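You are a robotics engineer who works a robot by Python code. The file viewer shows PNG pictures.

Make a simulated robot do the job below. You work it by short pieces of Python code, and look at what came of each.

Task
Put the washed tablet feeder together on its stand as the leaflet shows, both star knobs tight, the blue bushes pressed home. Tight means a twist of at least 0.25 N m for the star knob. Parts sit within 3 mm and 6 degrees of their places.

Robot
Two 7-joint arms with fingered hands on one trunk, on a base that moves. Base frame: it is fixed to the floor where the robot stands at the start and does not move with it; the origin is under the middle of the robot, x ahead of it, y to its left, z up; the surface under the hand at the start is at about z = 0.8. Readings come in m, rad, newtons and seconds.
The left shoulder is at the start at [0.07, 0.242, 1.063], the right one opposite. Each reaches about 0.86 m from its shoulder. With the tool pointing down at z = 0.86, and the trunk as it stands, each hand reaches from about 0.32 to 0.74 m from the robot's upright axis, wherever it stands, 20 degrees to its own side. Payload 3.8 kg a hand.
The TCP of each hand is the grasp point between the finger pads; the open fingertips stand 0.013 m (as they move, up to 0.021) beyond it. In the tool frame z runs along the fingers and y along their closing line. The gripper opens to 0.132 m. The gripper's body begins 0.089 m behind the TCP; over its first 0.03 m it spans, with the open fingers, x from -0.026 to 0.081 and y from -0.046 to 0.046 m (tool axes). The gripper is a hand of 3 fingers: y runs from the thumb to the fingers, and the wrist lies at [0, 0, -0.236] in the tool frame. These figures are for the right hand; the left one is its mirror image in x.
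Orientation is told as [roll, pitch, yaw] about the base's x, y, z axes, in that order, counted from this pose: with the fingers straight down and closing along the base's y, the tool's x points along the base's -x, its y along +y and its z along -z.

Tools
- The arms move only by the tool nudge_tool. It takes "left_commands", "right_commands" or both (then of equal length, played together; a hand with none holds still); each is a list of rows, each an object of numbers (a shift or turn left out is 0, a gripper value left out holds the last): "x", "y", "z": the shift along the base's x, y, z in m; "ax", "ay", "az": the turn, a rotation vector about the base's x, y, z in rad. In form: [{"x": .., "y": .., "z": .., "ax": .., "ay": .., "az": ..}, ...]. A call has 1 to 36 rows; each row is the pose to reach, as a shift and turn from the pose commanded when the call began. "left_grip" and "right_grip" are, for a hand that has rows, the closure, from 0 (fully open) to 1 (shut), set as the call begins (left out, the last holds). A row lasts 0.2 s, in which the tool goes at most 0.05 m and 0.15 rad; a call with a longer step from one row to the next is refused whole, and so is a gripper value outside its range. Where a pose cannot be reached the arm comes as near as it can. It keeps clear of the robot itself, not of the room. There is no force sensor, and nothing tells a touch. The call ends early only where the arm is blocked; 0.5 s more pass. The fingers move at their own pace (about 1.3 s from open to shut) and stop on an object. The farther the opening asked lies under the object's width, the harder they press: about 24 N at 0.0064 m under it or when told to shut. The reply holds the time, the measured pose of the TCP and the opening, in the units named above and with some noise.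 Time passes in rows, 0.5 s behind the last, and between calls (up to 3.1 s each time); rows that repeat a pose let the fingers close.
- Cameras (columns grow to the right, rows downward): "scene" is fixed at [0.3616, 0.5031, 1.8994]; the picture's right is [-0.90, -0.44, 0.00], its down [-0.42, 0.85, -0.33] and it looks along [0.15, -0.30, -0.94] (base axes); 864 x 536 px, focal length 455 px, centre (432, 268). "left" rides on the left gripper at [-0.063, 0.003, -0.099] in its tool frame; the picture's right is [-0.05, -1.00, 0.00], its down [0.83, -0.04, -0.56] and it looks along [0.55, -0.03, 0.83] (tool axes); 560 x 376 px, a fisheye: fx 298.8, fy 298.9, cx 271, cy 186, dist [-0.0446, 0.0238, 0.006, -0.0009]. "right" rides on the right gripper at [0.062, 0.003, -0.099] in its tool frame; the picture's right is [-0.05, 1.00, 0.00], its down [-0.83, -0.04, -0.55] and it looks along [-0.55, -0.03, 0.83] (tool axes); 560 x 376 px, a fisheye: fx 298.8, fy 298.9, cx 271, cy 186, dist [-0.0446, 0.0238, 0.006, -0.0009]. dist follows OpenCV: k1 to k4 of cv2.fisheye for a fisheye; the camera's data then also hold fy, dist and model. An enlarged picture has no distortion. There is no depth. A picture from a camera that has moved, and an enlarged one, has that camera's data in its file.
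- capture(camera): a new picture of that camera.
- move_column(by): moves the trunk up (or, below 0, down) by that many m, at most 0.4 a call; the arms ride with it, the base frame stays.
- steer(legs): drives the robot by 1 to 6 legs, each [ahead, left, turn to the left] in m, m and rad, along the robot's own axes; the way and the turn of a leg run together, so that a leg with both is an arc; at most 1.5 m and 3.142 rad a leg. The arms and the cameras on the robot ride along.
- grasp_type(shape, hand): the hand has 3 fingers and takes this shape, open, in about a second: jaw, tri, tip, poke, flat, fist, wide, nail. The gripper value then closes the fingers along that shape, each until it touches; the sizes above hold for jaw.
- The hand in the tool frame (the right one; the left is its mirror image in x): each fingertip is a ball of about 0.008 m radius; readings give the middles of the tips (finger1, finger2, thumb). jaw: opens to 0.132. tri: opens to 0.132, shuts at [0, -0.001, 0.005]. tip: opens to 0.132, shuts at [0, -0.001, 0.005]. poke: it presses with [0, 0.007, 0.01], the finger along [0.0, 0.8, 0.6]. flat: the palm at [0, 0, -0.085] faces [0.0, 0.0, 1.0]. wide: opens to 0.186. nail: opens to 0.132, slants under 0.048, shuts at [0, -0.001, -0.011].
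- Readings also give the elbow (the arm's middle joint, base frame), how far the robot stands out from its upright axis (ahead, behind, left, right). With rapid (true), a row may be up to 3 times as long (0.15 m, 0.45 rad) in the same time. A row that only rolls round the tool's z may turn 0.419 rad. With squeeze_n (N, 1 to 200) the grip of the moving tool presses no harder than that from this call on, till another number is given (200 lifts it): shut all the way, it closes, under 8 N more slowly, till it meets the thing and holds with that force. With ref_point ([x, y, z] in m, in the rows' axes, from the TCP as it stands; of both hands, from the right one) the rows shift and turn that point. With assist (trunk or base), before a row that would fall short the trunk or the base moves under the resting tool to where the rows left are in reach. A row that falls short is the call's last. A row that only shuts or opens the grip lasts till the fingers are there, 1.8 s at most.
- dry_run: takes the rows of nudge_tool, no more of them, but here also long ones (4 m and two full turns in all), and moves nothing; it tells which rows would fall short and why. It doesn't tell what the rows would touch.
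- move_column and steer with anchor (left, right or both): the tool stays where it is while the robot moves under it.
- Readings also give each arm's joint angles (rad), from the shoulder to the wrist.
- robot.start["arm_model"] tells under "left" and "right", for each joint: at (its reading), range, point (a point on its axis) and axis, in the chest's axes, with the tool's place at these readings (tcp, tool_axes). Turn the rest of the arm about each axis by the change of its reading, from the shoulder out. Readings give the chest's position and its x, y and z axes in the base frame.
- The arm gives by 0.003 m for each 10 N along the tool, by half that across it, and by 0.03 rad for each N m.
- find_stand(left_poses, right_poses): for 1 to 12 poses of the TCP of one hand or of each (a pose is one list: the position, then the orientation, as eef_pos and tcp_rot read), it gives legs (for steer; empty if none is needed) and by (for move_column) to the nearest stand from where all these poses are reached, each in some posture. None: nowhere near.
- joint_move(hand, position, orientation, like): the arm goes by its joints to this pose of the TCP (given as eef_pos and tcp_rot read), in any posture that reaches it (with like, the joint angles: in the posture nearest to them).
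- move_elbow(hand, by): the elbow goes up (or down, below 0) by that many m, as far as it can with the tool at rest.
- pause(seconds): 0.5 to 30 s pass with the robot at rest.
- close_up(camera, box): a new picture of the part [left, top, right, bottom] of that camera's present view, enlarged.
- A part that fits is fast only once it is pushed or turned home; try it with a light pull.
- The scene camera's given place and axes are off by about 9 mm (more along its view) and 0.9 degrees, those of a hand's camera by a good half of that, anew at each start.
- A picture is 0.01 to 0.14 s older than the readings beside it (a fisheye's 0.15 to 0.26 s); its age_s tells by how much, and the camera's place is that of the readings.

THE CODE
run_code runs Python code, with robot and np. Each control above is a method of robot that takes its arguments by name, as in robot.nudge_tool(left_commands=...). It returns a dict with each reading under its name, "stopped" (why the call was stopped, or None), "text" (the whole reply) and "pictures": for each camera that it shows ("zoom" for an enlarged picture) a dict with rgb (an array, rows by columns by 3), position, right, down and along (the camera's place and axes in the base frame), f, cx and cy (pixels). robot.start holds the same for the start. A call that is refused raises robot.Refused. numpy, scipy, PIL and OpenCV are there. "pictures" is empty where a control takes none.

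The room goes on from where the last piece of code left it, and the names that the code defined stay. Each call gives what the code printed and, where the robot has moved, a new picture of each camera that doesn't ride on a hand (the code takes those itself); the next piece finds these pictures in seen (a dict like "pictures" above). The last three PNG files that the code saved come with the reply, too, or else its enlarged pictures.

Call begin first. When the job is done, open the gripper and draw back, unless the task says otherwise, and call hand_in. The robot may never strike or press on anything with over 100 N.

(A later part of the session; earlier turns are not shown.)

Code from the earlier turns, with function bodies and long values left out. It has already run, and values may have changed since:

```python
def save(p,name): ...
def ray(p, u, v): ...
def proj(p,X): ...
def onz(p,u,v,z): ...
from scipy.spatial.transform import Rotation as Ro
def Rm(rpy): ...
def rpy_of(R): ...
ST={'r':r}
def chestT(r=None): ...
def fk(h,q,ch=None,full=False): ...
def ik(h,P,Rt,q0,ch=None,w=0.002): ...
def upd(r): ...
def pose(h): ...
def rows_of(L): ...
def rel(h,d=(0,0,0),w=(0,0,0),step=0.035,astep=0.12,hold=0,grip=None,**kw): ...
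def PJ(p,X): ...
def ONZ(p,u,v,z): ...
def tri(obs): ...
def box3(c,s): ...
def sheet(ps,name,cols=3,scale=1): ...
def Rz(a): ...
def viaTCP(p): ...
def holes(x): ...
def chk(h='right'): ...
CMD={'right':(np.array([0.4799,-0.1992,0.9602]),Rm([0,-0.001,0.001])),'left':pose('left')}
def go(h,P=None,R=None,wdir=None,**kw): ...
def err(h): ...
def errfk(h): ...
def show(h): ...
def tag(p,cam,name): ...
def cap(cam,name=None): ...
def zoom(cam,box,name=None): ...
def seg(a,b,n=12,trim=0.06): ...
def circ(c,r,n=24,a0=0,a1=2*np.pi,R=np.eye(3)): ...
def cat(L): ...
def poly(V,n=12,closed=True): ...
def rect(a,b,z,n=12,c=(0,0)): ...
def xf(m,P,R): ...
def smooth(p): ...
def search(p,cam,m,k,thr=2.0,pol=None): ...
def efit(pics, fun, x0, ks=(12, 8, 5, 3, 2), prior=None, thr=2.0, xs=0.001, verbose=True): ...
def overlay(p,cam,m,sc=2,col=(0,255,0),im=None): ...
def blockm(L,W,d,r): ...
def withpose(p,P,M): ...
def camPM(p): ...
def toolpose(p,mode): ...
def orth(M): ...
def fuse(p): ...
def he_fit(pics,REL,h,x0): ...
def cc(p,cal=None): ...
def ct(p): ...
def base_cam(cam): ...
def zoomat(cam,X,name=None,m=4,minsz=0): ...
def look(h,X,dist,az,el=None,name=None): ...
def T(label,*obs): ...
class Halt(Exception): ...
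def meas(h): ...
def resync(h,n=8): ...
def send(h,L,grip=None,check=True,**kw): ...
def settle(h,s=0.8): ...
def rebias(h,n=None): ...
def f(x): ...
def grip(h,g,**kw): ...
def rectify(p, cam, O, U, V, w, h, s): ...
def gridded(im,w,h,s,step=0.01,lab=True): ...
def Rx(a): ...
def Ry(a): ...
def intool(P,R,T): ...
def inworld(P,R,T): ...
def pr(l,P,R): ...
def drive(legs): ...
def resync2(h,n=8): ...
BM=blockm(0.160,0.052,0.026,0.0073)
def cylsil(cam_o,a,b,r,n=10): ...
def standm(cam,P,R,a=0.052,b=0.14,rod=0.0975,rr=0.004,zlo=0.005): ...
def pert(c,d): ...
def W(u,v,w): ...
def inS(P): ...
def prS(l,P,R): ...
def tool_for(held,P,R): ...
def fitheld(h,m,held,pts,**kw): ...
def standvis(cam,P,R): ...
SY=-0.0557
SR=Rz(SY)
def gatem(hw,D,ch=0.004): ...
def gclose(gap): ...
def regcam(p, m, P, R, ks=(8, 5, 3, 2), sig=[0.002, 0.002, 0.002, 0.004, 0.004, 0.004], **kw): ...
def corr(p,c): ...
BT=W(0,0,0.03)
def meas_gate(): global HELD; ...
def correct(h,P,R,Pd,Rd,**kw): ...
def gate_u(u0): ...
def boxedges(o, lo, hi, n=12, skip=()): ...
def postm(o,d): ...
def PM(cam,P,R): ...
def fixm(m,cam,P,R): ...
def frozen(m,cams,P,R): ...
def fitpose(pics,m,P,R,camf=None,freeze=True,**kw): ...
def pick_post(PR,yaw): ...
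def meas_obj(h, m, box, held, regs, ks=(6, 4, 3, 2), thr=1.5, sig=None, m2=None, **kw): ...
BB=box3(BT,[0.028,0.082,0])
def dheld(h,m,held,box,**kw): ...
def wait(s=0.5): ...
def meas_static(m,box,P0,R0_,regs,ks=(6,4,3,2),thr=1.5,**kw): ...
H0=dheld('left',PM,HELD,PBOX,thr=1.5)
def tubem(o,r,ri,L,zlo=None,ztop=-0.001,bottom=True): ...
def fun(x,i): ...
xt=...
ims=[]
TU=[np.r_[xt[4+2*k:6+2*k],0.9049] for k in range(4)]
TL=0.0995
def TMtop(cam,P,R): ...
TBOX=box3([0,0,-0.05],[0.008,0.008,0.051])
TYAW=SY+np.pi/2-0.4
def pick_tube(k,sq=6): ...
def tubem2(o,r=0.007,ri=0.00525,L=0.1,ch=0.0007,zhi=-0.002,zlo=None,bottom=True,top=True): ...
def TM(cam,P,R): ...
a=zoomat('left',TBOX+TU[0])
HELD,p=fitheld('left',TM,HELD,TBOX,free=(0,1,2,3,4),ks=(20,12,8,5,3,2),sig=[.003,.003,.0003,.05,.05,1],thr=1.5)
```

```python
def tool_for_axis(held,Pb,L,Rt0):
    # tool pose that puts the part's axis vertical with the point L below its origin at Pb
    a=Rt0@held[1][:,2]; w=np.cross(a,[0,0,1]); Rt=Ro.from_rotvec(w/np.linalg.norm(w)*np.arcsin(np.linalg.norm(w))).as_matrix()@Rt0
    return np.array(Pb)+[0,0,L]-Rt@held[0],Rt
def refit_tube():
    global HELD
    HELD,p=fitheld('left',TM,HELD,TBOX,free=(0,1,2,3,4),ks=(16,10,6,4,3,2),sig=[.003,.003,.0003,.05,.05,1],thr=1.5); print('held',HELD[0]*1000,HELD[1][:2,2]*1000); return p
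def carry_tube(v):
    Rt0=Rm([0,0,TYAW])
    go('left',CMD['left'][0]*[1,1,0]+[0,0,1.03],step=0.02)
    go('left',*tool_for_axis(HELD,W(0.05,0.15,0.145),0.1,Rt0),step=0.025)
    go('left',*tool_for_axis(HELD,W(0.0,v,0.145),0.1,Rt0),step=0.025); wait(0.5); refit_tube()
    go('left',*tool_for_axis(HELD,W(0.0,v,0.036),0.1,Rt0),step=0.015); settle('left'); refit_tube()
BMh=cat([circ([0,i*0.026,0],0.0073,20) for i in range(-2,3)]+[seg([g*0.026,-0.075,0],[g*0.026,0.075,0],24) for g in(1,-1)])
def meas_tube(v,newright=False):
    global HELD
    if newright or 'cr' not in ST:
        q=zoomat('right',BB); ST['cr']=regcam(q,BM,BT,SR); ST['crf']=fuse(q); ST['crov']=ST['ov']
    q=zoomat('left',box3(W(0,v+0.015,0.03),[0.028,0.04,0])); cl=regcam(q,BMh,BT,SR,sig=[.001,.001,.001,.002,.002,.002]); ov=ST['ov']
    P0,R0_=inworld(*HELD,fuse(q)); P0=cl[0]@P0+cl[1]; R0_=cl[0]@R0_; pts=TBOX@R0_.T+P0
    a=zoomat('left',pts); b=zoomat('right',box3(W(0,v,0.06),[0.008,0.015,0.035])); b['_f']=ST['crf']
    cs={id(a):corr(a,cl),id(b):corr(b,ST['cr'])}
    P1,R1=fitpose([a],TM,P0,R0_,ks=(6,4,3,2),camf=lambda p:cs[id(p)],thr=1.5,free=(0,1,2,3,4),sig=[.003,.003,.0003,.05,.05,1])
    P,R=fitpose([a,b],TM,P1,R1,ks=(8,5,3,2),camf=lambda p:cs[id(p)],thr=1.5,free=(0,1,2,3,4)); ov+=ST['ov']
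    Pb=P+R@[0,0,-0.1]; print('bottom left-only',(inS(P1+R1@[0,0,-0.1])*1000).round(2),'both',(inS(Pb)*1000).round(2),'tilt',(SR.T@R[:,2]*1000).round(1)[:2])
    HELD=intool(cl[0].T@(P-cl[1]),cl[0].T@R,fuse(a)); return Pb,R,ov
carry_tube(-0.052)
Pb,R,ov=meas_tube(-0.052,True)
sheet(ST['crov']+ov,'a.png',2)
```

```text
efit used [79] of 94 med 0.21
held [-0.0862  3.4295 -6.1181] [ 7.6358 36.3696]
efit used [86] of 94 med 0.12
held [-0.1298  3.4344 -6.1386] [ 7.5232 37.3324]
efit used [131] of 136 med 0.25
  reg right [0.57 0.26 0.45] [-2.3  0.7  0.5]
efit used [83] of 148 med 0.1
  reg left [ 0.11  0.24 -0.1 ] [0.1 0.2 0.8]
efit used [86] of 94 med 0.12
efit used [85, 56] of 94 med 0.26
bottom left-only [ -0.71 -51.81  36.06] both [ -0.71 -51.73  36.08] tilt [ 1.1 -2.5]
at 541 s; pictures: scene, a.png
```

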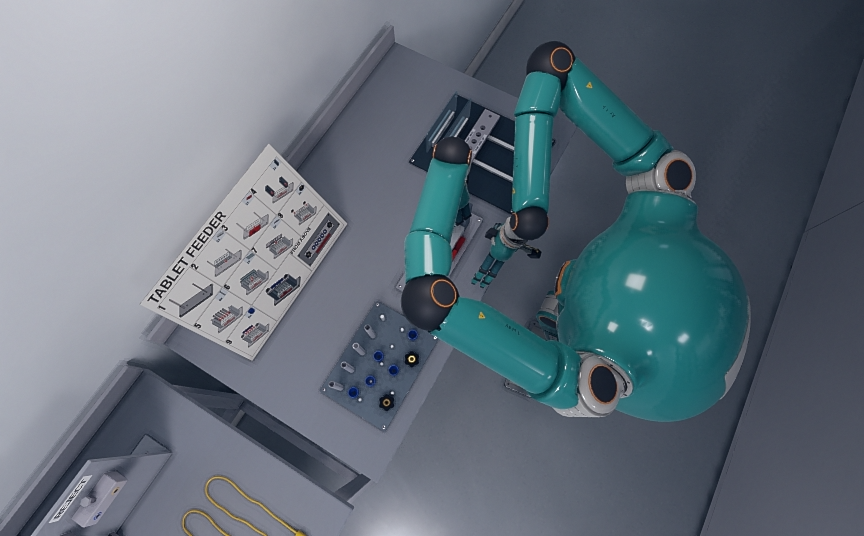

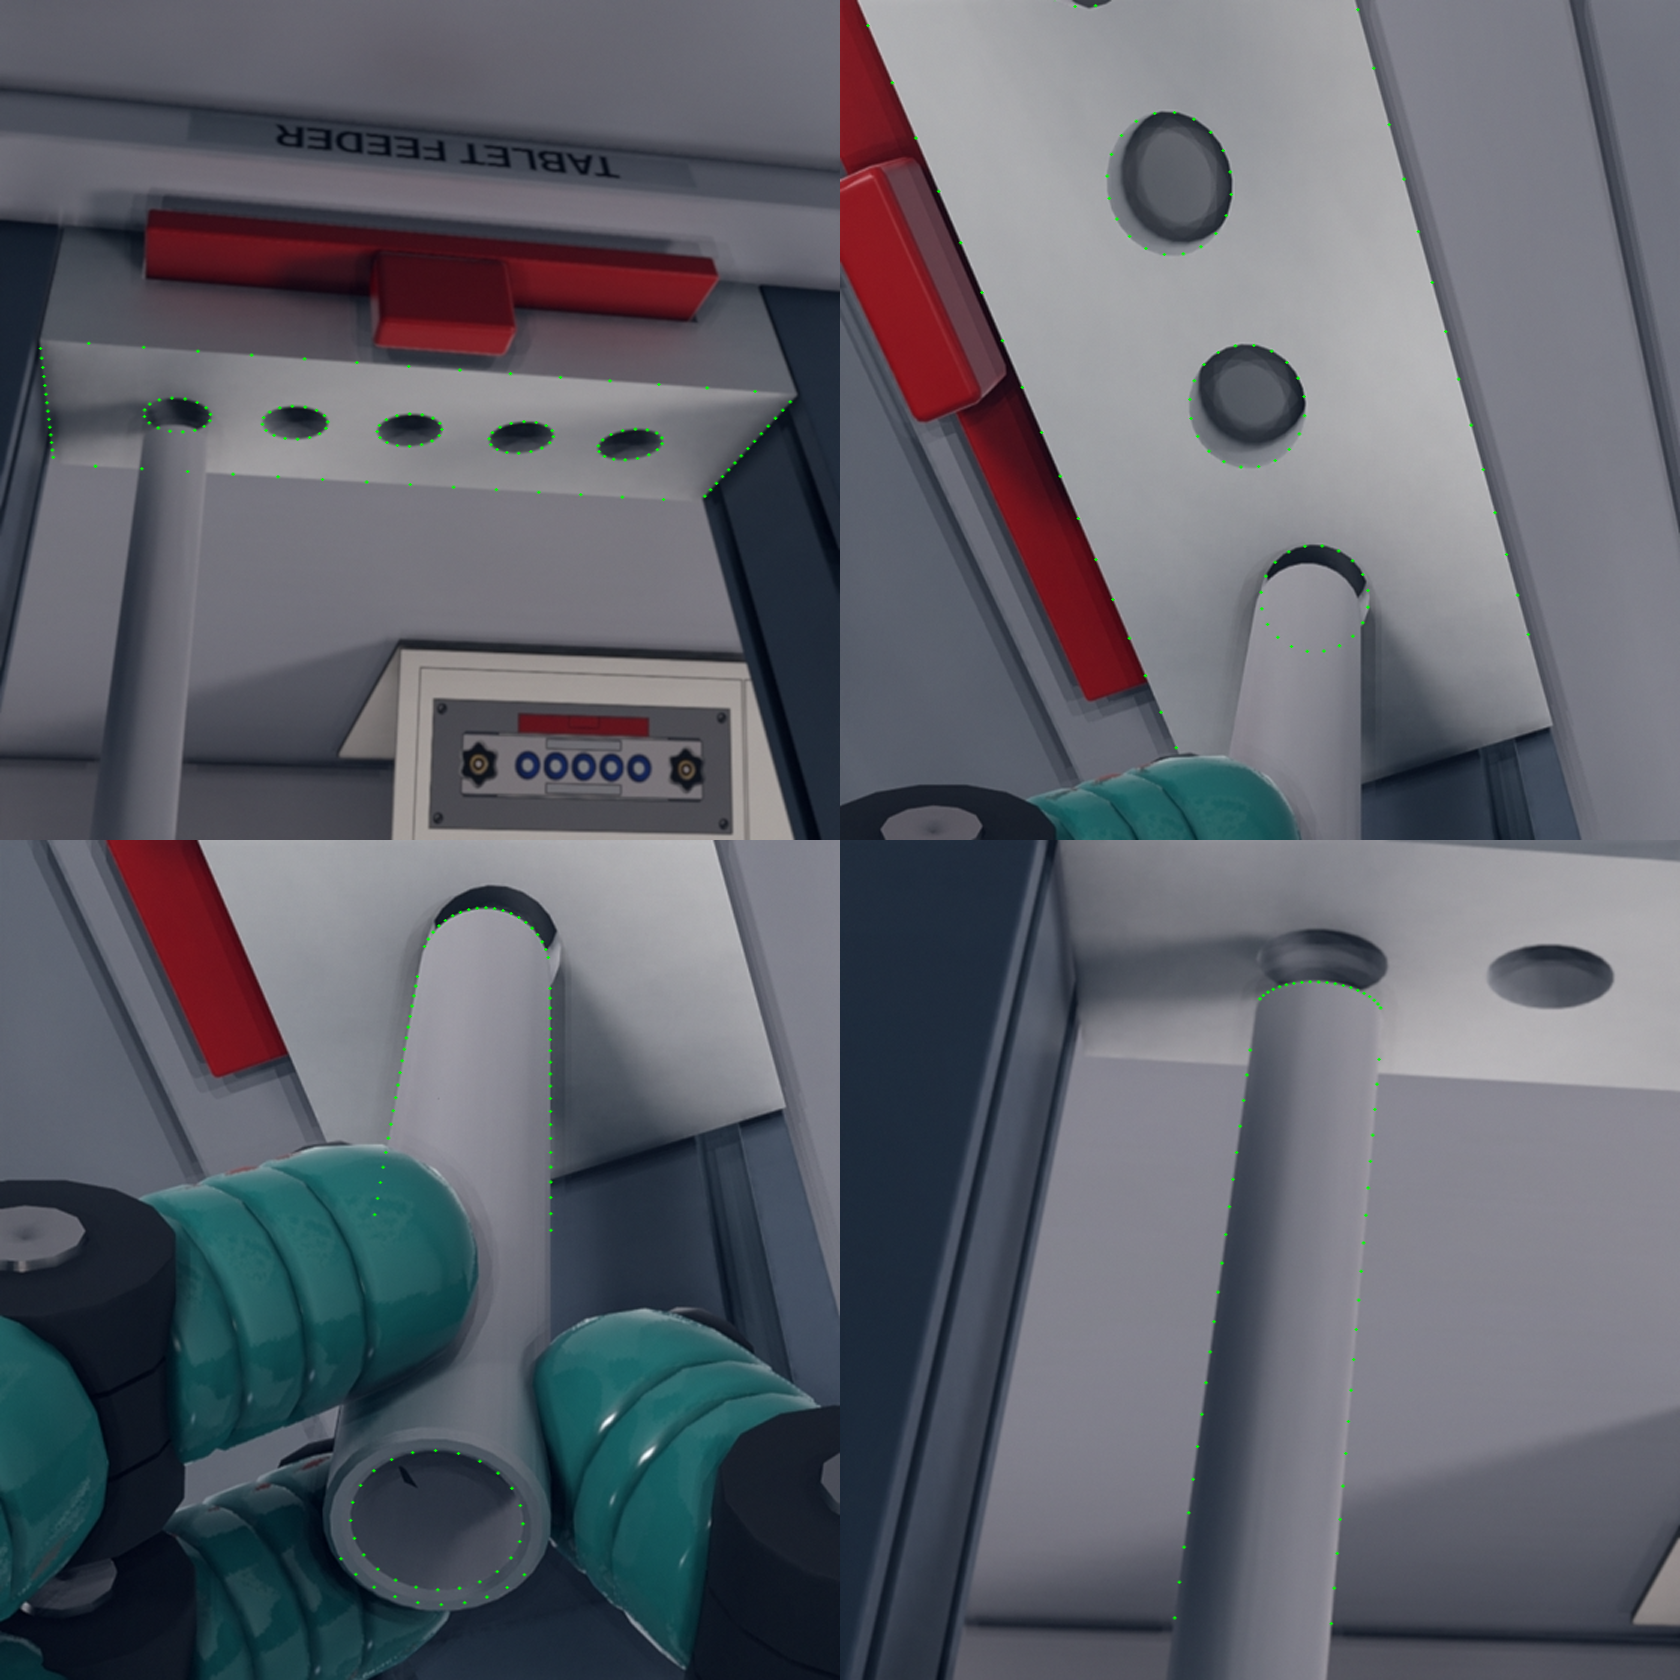

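```python
def servo_tube(v,Pb):
    for it in range(4):
        rel('left',W(0,v,0.0318)-Pb,step=0.003); wait(0.7)
        Pb,R,ov=meas_tube(v); e=(W(0,v,0.0318)-Pb)[:2]
        if np.linalg.norm(e)<0.0003: return Pb,R,ov
    assert np.linalg.norm(e)<0.0005
    return Pb,R,ov
def TMin(cam,P,R): return tubem2(R.T@(cam['position']-P),zhi=-0.035,zlo=0.082,bottom=False)
def tube_shift(H0):
    H2,p=fitheld('left',TMin,H0,TBOX,free=(0,1,2,3,4),ks=(10,6,4,3,2),sig=[.001,.001,.003,.05,.05,1],thr=1.5)
    print('   shift',((H2[0]-H0[0])*1000).round(2),((H2[1][:2,2]-H0[1][:2,2])*1000).round(1),'errz',err('left')[2].round(1),errfk('left')[2].round(1)); return H2,p
Pb,R,ov=servo_tube(-0.052,Pb); wb=inS(Pb)[2]
H0,p=tube_shift(HELD); ims=[]
for dz in (0.006,0.004,0.002,0.002,0.002):
    rel('left',[0,0,-dz],step=0.0015); wait(0.5); wb-=dz; print('depth',30-wb*1000); H2,p=tube_shift(H0); ims.append(p)
    if H0[0][2]-H2[0][2]>0.0004: break
sheet([ims[-1],zoomat('right',box3(W(0,-0.052,0.07),[0.008,0.015,0.06]))],'a.png',2,1.3)
```

```text
efit used [83] of 148 med 0.11
  reg left [-0.02 -0.18 -0.17] [0.1 0.2 0.7]
efit used [84] of 94 med 0.11
efit used [84, 59] of 94 med 0.28
bottom left-only [ -0.53 -51.75  32.35] both [ -0.52 -51.65  32.38] tilt [ 0.7 -2.2]
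efit used [87] of 148 med 0.19
  reg left [ 0.48 -0.56  0.27] [0.2 0.1 1.3]
efit used [86] of 94 med 0.19
efit used [85, 59] of 94 med 0.26
bottom left-only [  0.7  -52.17  30.84] both [  0.73 -52.05  31.13] tilt [ 1.5 -1.1]
efit used [83] of 148 med 0.11
  reg left [0.18 0.04 0.11] [0.1 0.1 0.7]
efit used [85] of 94 med 0.17
efit used [85, 58] of 94 med 0.3
bottom left-only [ -0.02 -52.6   32.07] both [ -0.01 -52.51  32.05] tilt [ 0.3 -2.2]
efit used [85] of 148 med 0.1
  reg left [ 0.49 -0.32  0.02] [0.1 0.1 0.9]
efit used [85] of 94 med 0.18
efit used [86, 59] of 94 med 0.32
bottom left-only [ -0.48 -51.73  31.89] both [ -0.47 -51.6   31.94] tilt [ 0.5 -2.3]
Traceback (most recent call last):
  File "code75", line 13, in <module>
    Pb,R,ov=servo_tube(-0.052,Pb); wb=inS(Pb)[2]
            ~~~~~~~~~~^^^^^^^^^^^
  File "code75", line 7, in servo_tube
    assert np.linalg.norm(e)<0.0005
           ^^^^^^^^^^^^^^^^^^^^^^^^
AssertionError
at 546 s; pictures: scene, 1006_zoom.png, 1007_zoom.png, 1008_zoom.png
```

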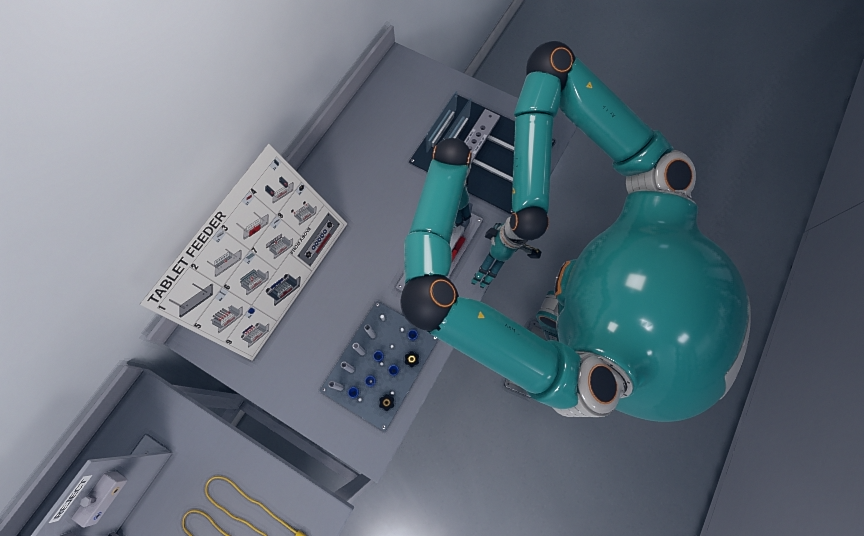

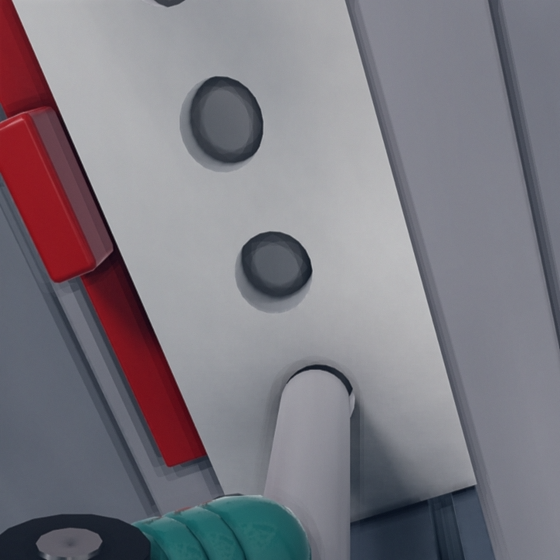

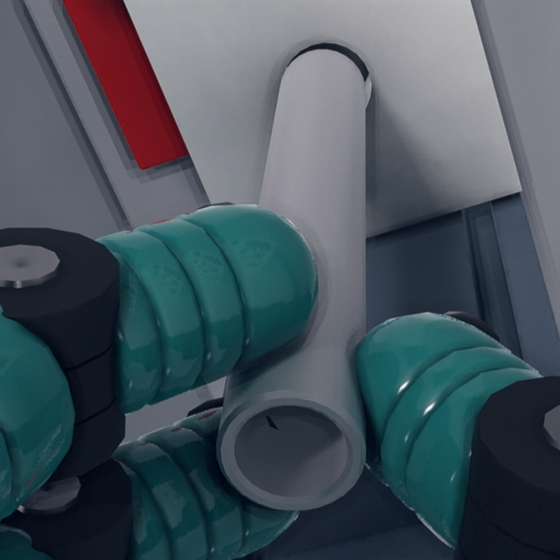

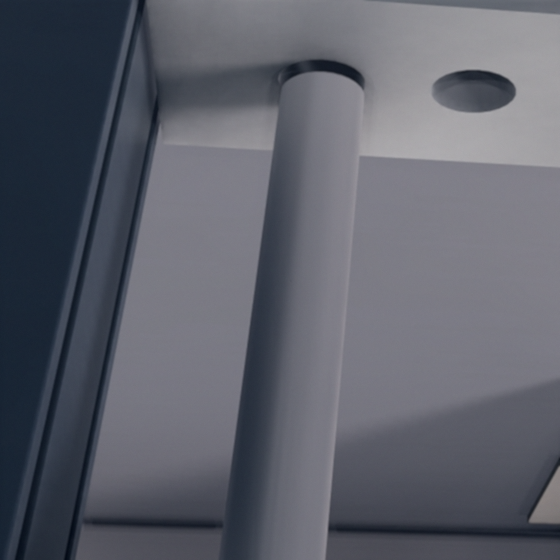

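```python
wb=inS(Pb)[2]; H0,p=tube_shift(HELD); ims=[]
rel('left',SR@[0.00028,-0.00034,0])
for dz in (0.006,0.004,0.002,0.002,0.002,0.002):
    rel('left',[0,0,-dz],step=0.0015); wait(0.5); wb-=dz; print('depth',30-wb*1000); H2,p=tube_shift(H0); ims.append(p)
    if H0[0][2]-H2[0][2]>0.0004: break
sheet([ims[-1],zoomat('right',box3(W(0,-0.052,0.07),[0.008,0.015,0.06]))],'a.png',2,1.3)
```

```text
efit used [64] of 74 med 0.09
   shift [0.02 0.02 0.06] [-6.1  0.2] errz 0.1 1.2
depth -0.07710423763787588
efit used [64] of 74 med 0.11
   shift [ 0.05 -0.01  0.  ] [ 1.8 -0.2] errz -0.1 0.8
depth 3.922895762362124
efit used [64] of 74 med 0.1
   shift [ 0.02 -0.01  0.  ] [-0.4  0. ] errz 0.2 -0.3
depth 5.922895762362124
efit used [65] of 74 med 0.14
   shift [ 0.04 -0.01  0.02] [-0.1  0.2] errz 0.3 0.8
depth 7.922895762362124
efit used [65] of 74 med 0.13
   shift [ 0.04 -0.01  0.03] [-0.3  0.1] errz 1.0 0.7
depth 9.922895762362128
efit used [62] of 74 med 0.04
   shift [ 0.04 -0.   -0.1 ] [0.9 1.3] errz -0.2 0.4
depth 11.922895762362128
efit used [63] of 74 med 0.14
   shift [-0.16 -0.05 -0.86] [-2.  -1.8] errz 1.5 1.1
at 553 s; pictures: scene, a.png
```

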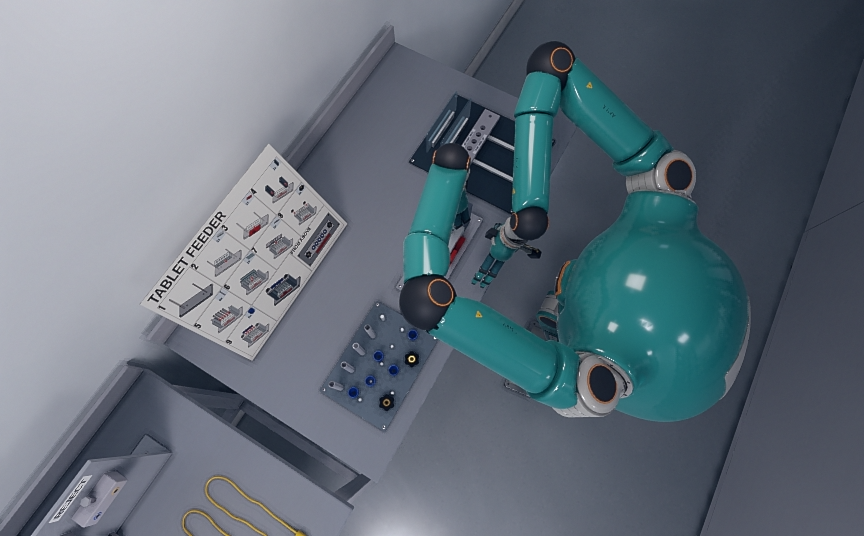

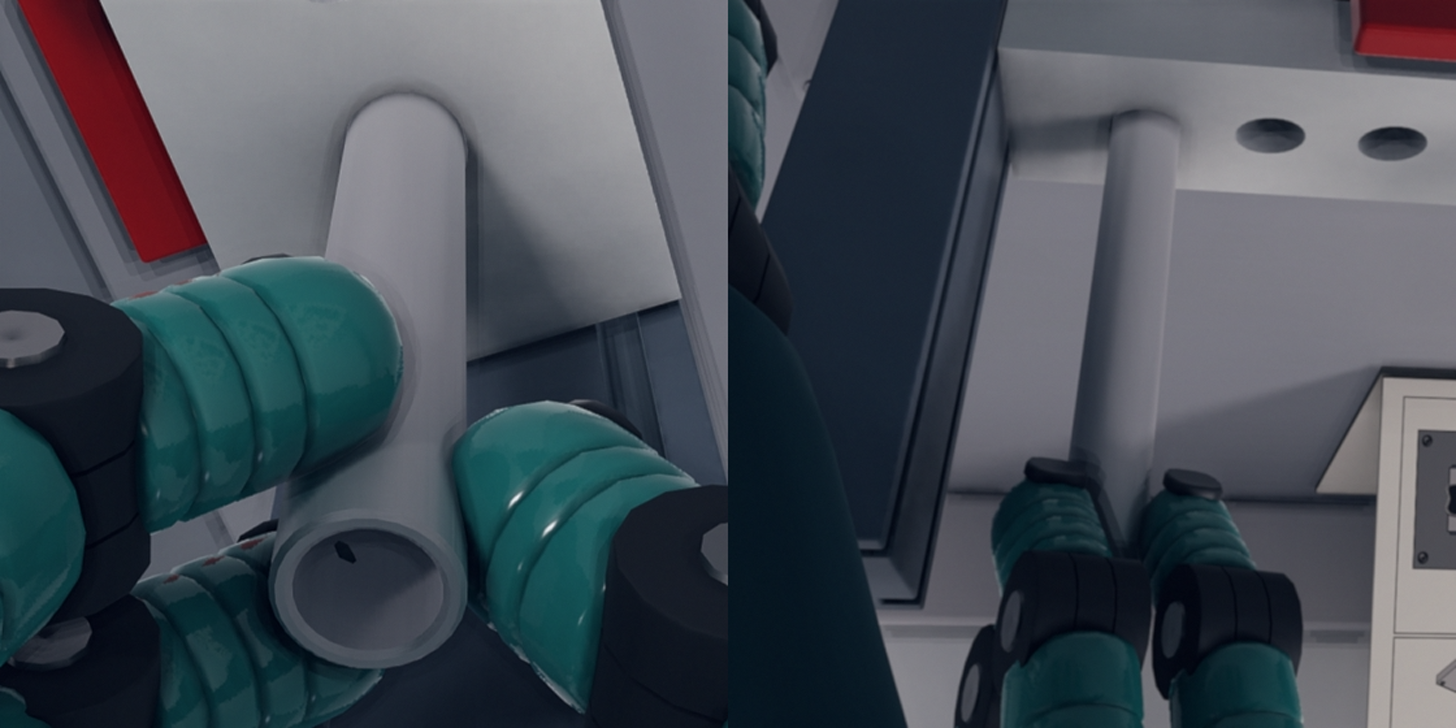

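```python
def release_tube(v,gap=0.02):
    print(grip('left',gclose(gap))[0]); wait(0.5)
    rel('left',[0,0,0.035],step=0.007); settle('left')
    q=zoomat('left',box3(W(0,v+0.015,0.03),[0.028,0.04,0])); cl=regcam(q,BMh,BT,SR,sig=[.001,.001,.001,.002,.002,.002])
    a=zoomat('left',TBOX+W(0,v,0.116)); b=zoomat('right',box3(W(0,v,0.07),[0.008,0.015,0.05])); b['_f']=ST['crf']
    cs={id(a):corr(a,cl),id(b):corr(b,ST['cr'])}
    P,R=fitpose([a,b],lambda c,P,R:tubem2(R.T@(c['position']-P),zlo=0.082,bottom=False),W(0,v,0.116),np.eye(3),ks=(10,6,4,3,2),camf=lambda p:cs[id(p)],thr=1.5,free=(0,1,2,3,4))
    print('SEATED top',(inS(P)*1000).round(2),'tilt',(SR.T@R[:,2]*1000).round(1)[:2]); sheet(ST['ov'],'b.png',2,0.7); return P
TOPS={}
TOPS[-2]=release_tube(-0.052)
def lift_tube():
    global HELD
    rel('left',[0,0,0.035],step=0.005); rel('left',[0,0,0.025],step=0.012); settle('left')
    HELD,p=fitheld('left',TM,HELD,TBOX,free=(0,1,2,3,4),ks=(25,20,12,8,5,3,2),sig=[.003,.003,.0003,.05,.05,1],thr=1.5); print('lifted',HELD[0]*1000,HELD[1][:2,2]*1000,ST['r']['left_finger_gap'])
def to_tray():
    go('left',CMD['left'][0]*[1,1,0]+[0,0,1.0]); go('left',[0.58,0.33,1.0],[0,0,TYAW])
to_tray(); HELD=pick_tube(1); lift_tube(); carry_tube(-0.026); Pb,R,ov=meas_tube(-0.026,True); sheet(ov[1:],'c.png',2,0.7)
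```

```text
0.0198
efit used [82] of 148 med 0.13
  reg left [-0.07 -0.15  0.15] [ 0.  -0.1  0.5]
efit used [72, 69] of 74 med 0.44
SEATED top [  0.35 -51.25 116.03] tilt [3.1 5.3]
efit used [63] of 66 med 0.45
tube offset [ 0.0201 -0.3087  0.    ] [ 1.0289 -0.2718  0.    ]
efit used [63] of 66 med 0.26
before closing [-0.3842  3.0181 -5.2688]
(0.0038, array([[-0.0123,  0.0104,  0.0043],
       [ 0.012 ,  0.0065,  0.0045],
       [ 0.0005, -0.0106,  0.0045]]))
0.0029 [-0.0123  0.0104  0.0043  0.0118  0.0066  0.0049  0.0005 -0.0106  0.0045]
efit used [57] of 66 med 0.18
closed [-1.0261  3.3853 -5.797 ] [  -4.3201   15.5163 -999.8703]
efit used [89] of 94 med 0.2
lifted [-1.0476  3.7507 -6.2122] [15.2602 45.1457] 0.0026
efit used [87] of 94 med 0.11
held [-1.2212  3.0559 -6.2328] [-2.092  21.8786]
efit used [84] of 94 med 0.16
held [-1.1594  3.0231 -6.1714] [-3.2365 20.6199]
efit used [123] of 136 med 0.24
  reg right [0.37 0.42 0.55] [-1.8  0.1 -0. ]
efit used [98] of 148 med 0.11
  reg left [-0.07 -0.32  0.13] [-0.2  0.2  0.1]
efit used [85] of 94 med 0.17
efit used [84, 56] of 94 med 0.39
bottom left-only [ -0.48 -26.05  35.74] both [ -0.49 -25.94  35.82] tilt [1.  0.5]
at 579 s; pictures: scene, b.png, a.png, c.png
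```

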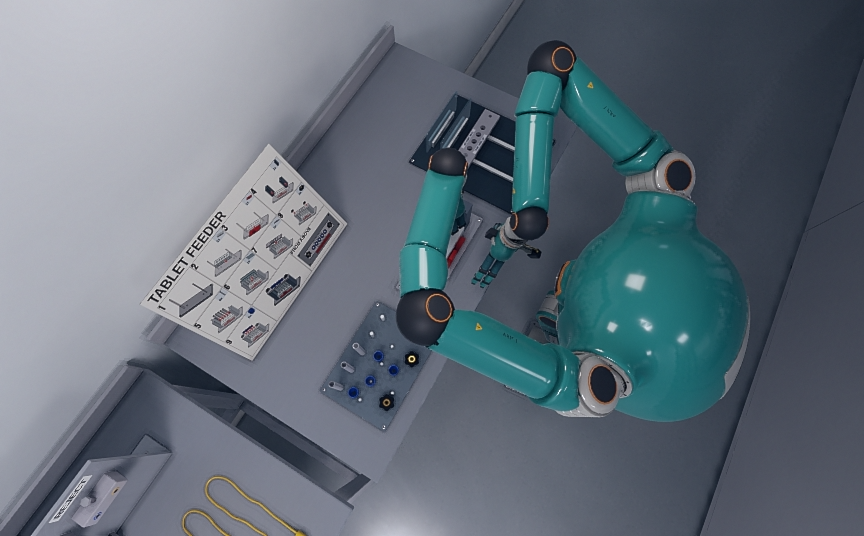

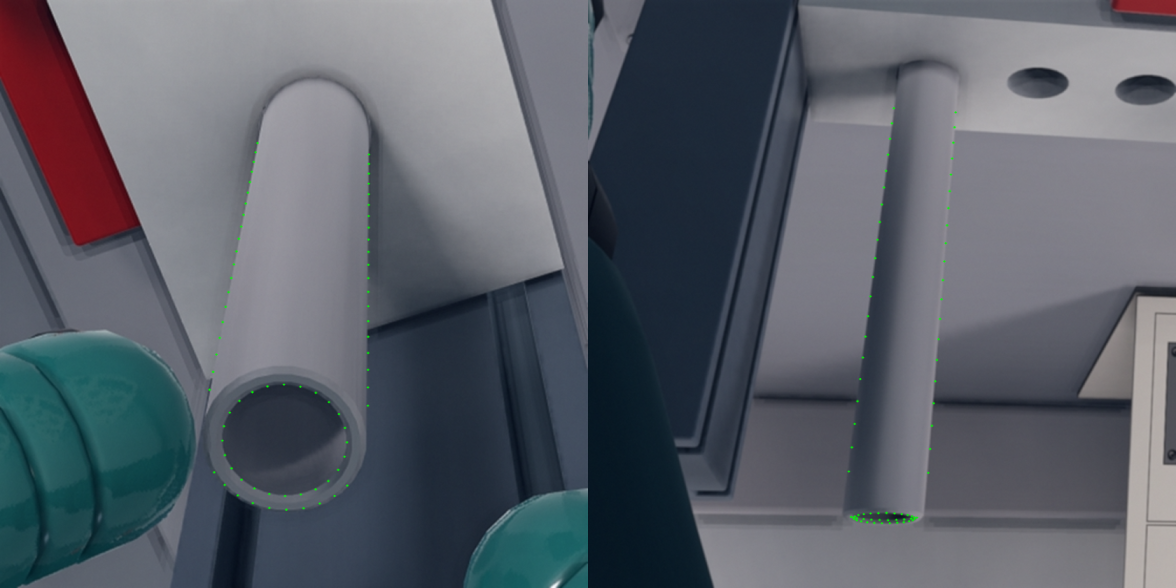

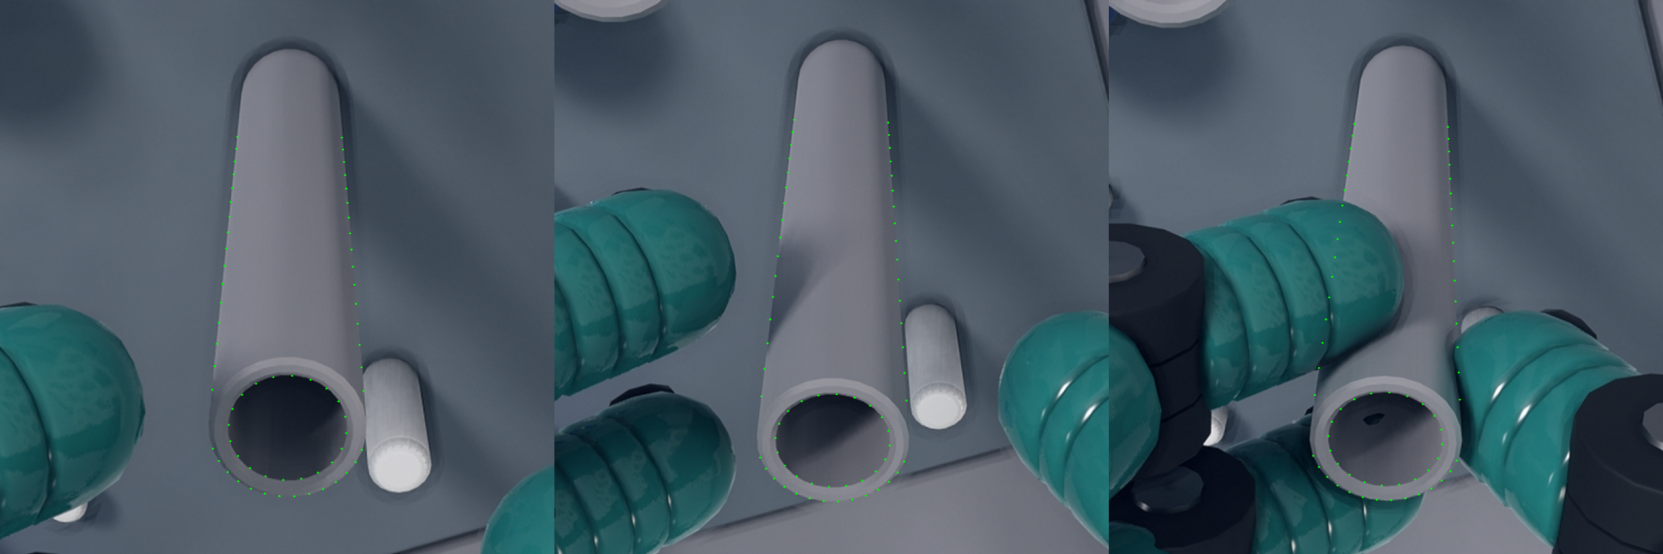

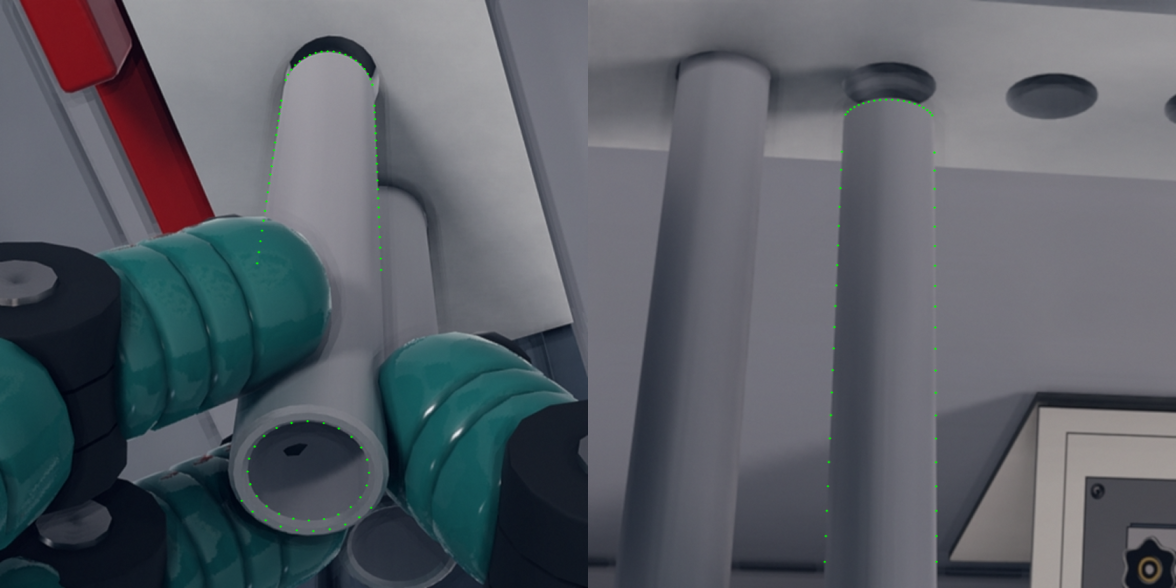

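```python
def insert_tube(v,Pb,gap=0.02):
    offs=[Pb-CMD['left'][0]]
    for it in range(4):
        go('left',W(0,v,0.0322)-np.mean(offs[-2:],0),step=0.003); wait(0.7)
        Pb,R,ov=meas_tube(v); offs.append(Pb-CMD['left'][0]); e=(W(0,v,0.0318)-Pb)[:2]
        if np.linalg.norm(e)<0.00055 and np.linalg.norm((offs[-1]-offs[-2])[:2])<0.0008: break
    else: raise Halt('no convergence')
    off=np.mean(offs[-2:],0); H0,p=tube_shift(HELD)
    go('left',W(0,v,0.0265)-off,step=0.0015); wait(0.5); H2,p=tube_shift(H0)
    if H0[0][2]-H2[0][2]>0.0005: save(p,'a.png'); raise Halt('caught on rim')
    go('left',W(0,v,0.0152)-off,step=0.002); wait(0.5); H2,p=tube_shift(H0)
    if H0[0][2]-H2[0][2]>0.002: save(p,'a.png'); raise Halt('jam')
    return release_tube(v,gap)
TOPS[-1]=insert_tube(-0.026,Pb)
to_tray(); HELD=pick_tube(2,4); lift_tube(); print(np.ravel(ST['r']['left_fingertips']))
```

```text
efit used [100] of 148 med 0.15
  reg left [-0.27  0.   -0.82] [0.1 0.2 1.1]
efit used [84] of 94 med 0.15
efit used [84, 59] of 94 med 0.42
bottom left-only [  0.44 -25.65  33.  ] both [  0.43 -25.51  33.05] tilt [ 0.7 -0.2]
efit used [95] of 148 med 0.1
  reg left [-0.18  0.19 -0.17] [0.  0.1 0.3]
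efit used [81] of 94 med 0.16
efit used [81, 58] of 94 med 0.36
bottom left-only [ -0.02 -26.02  32.01] both [ -0.01 -25.86  32.29] tilt [1.2 0.9]
efit used [62] of 74 med 0.16
   shift [ 0.14 -0.03  0.09] [-4.9  0.6] errz 0.2 0.6
efit used [63] of 74 med 0.14
   shift [ 0.02  0.03 -0.03] [4.2 2.9] errz -0.3 -0.7
efit used [64] of 74 med 0.13
   shift [ 0.06  0.23 -0.36] [3.9 4.7] errz 0.6 0.5
0.0214
efit used [93] of 148 med 0.08
  reg left [ 0.29 -0.3   0.03] [0.1 0.1 0.7]
efit used [58, 66] of 74 med 0.32
SEATED top [  0.16 -25.81 116.01] tilt [0.7 2.3]
efit used [61] of 66 med 0.33
tube offset [0.1297 0.5456 0.    ] [0.8261 0.0709 0.    ]
efit used [57] of 66 med 0.2
before closing [-0.1748  2.7804 -5.6343]
(0.0021, array([[-0.0123,  0.009 ,  0.0053],
       [ 0.0119,  0.0126,  0.0046],
       [ 0.    , -0.009 ,  0.0044]]))
0.0025 [-0.0123  0.009   0.0053  0.0119  0.0126  0.0046  0.     -0.009   0.0044]
efit used [50] of 66 med 0.21
closed [ 1.1305  4.2311 -5.5286] [   5.4767   22.8578 -999.7237]
efit used [79] of 94 med 0.11
lifted [ 0.8698  4.1656 -5.5983] [-13.8052  15.9823] 0.0025
[-0.0123  0.009   0.0053  0.0119  0.0126  0.0046  0.     -0.009   0.0044]
at 603 s; pictures: scene, b.png, a.png
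```

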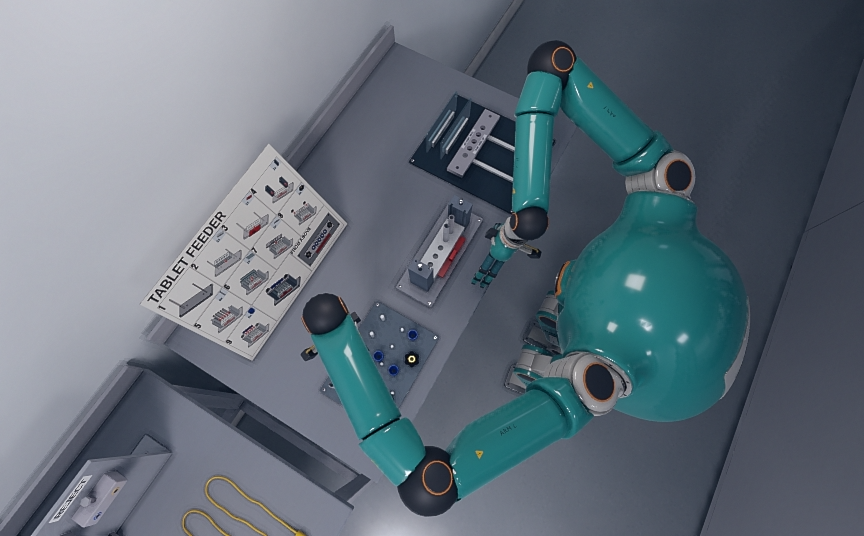

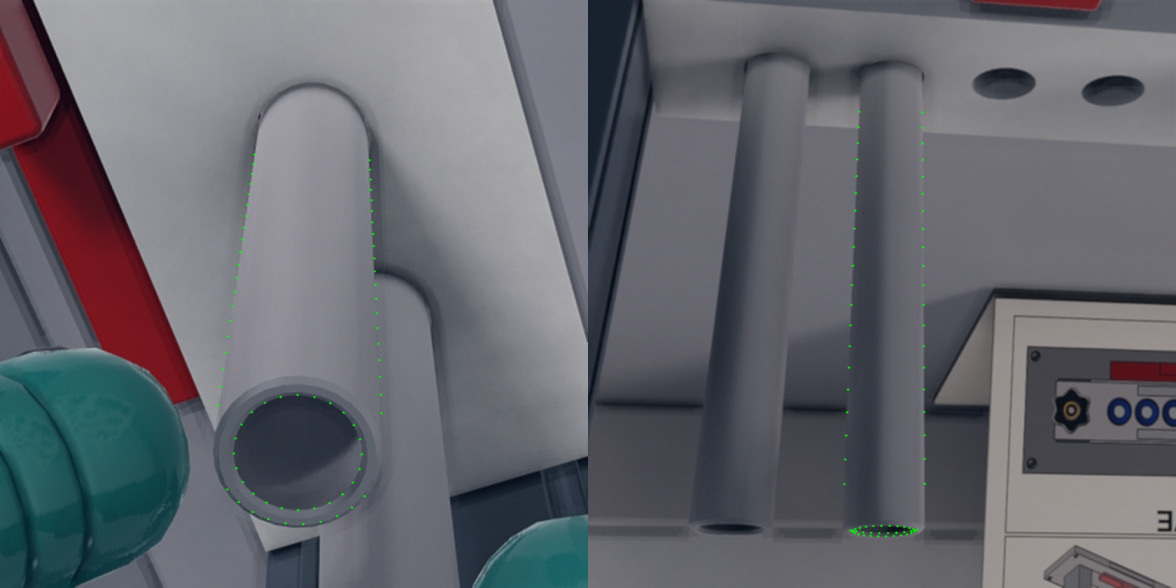

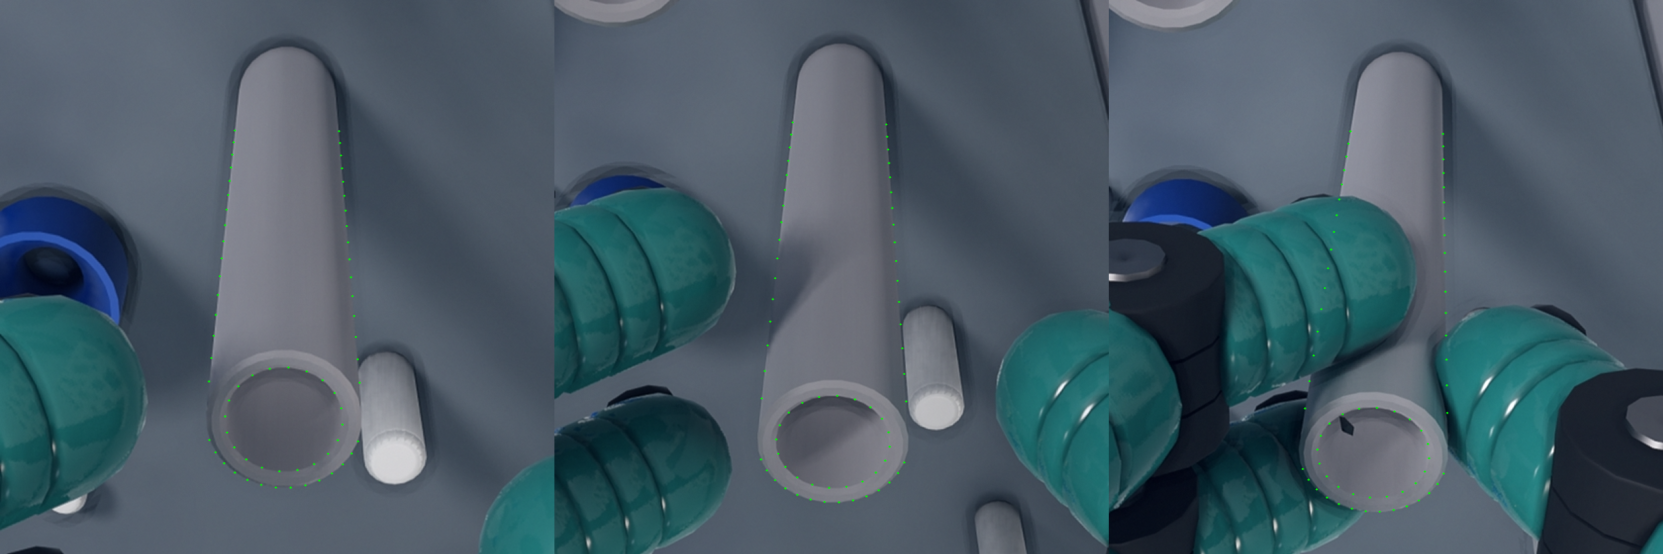

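```python
_efit=efit
def efit(*a,verbose=False,**k): return _efit(*a,verbose=verbose,**k)
carry_tube(0.0); Pb,R,ov=meas_tube(0.0,True); sheet(ov[1:],'c.png',2,0.7)
assert np.linalg.norm(inS(Pb)-[0,0,0.036])<0.003
TOPS[0]=insert_tube(0.0,Pb)
to_tray(); HELD=pick_tube(3,5); lift_tube(); print(np.ravel(ST['r']['left_fingertips']))
```

```text
held [ 0.7773  4.1085 -5.6776] [-18.3596  16.9535]
held [ 0.2403  4.219  -5.6249] [-44.9458  41.9265]
  reg right [0.38 0.43 0.25] [-0.9 -0.1  0.7]
  reg left [0.24 0.01 0.06] [0.1 0.1 0.4]
bottom left-only [ 0.17 -2.84 35.66] both [ 0.17 -2.81 35.62] tilt [-8.2 32.9]
  reg left [ 0.66 -0.14 -0.11] [-0.2  0.1  0.8]
bottom left-only [-0.1  -0.25 32.08] both [-0.1  -0.19 32.14] tilt [-7.9 33.5]
   shift [-0.01  0.    0.01] [-2.7 -0.1] errz -0.6 -1.0
   shift [ 0.98 -0.07  0.69] [ 37.  -16.8] errz 1.7 0.6
   shift [-2.42 -0.31 -1.47] [-58.5 -10.7] errz 2.9 2.8
0.02
  reg left [0.32 0.04 0.3 ] [0.2 0.3 0.7]
SEATED top [ -0.42   0.34 116.33] tilt [39.3 28.9]
tube offset [-0.6392  0.0934  0.    ] [ 1.3353 -0.6629  0.    ]
before closing [-0.6083  3.3688 -5.4285]
(0.0032, array([[-0.012 ,  0.0094,  0.0057],
       [ 0.0119,  0.0101,  0.0042],
       [ 0.0004, -0.012 ,  0.0041]]))
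0.0027 [-0.0121  0.009   0.0065  0.0119  0.0101  0.0042 -0.0006 -0.0112  0.0049]
closed [ 0.2523  2.4424 -5.3448] [   6.0053   -2.806  -999.978 ]
lifted [-0.077   2.8042 -5.4058] [-16.3658  26.3828] 0.0024
[-0.0121  0.009   0.0065  0.0119  0.0101  0.0042 -0.0006 -0.0112  0.0049]
at 633 s; pictures: scene, c.png, b.png, a.png
```

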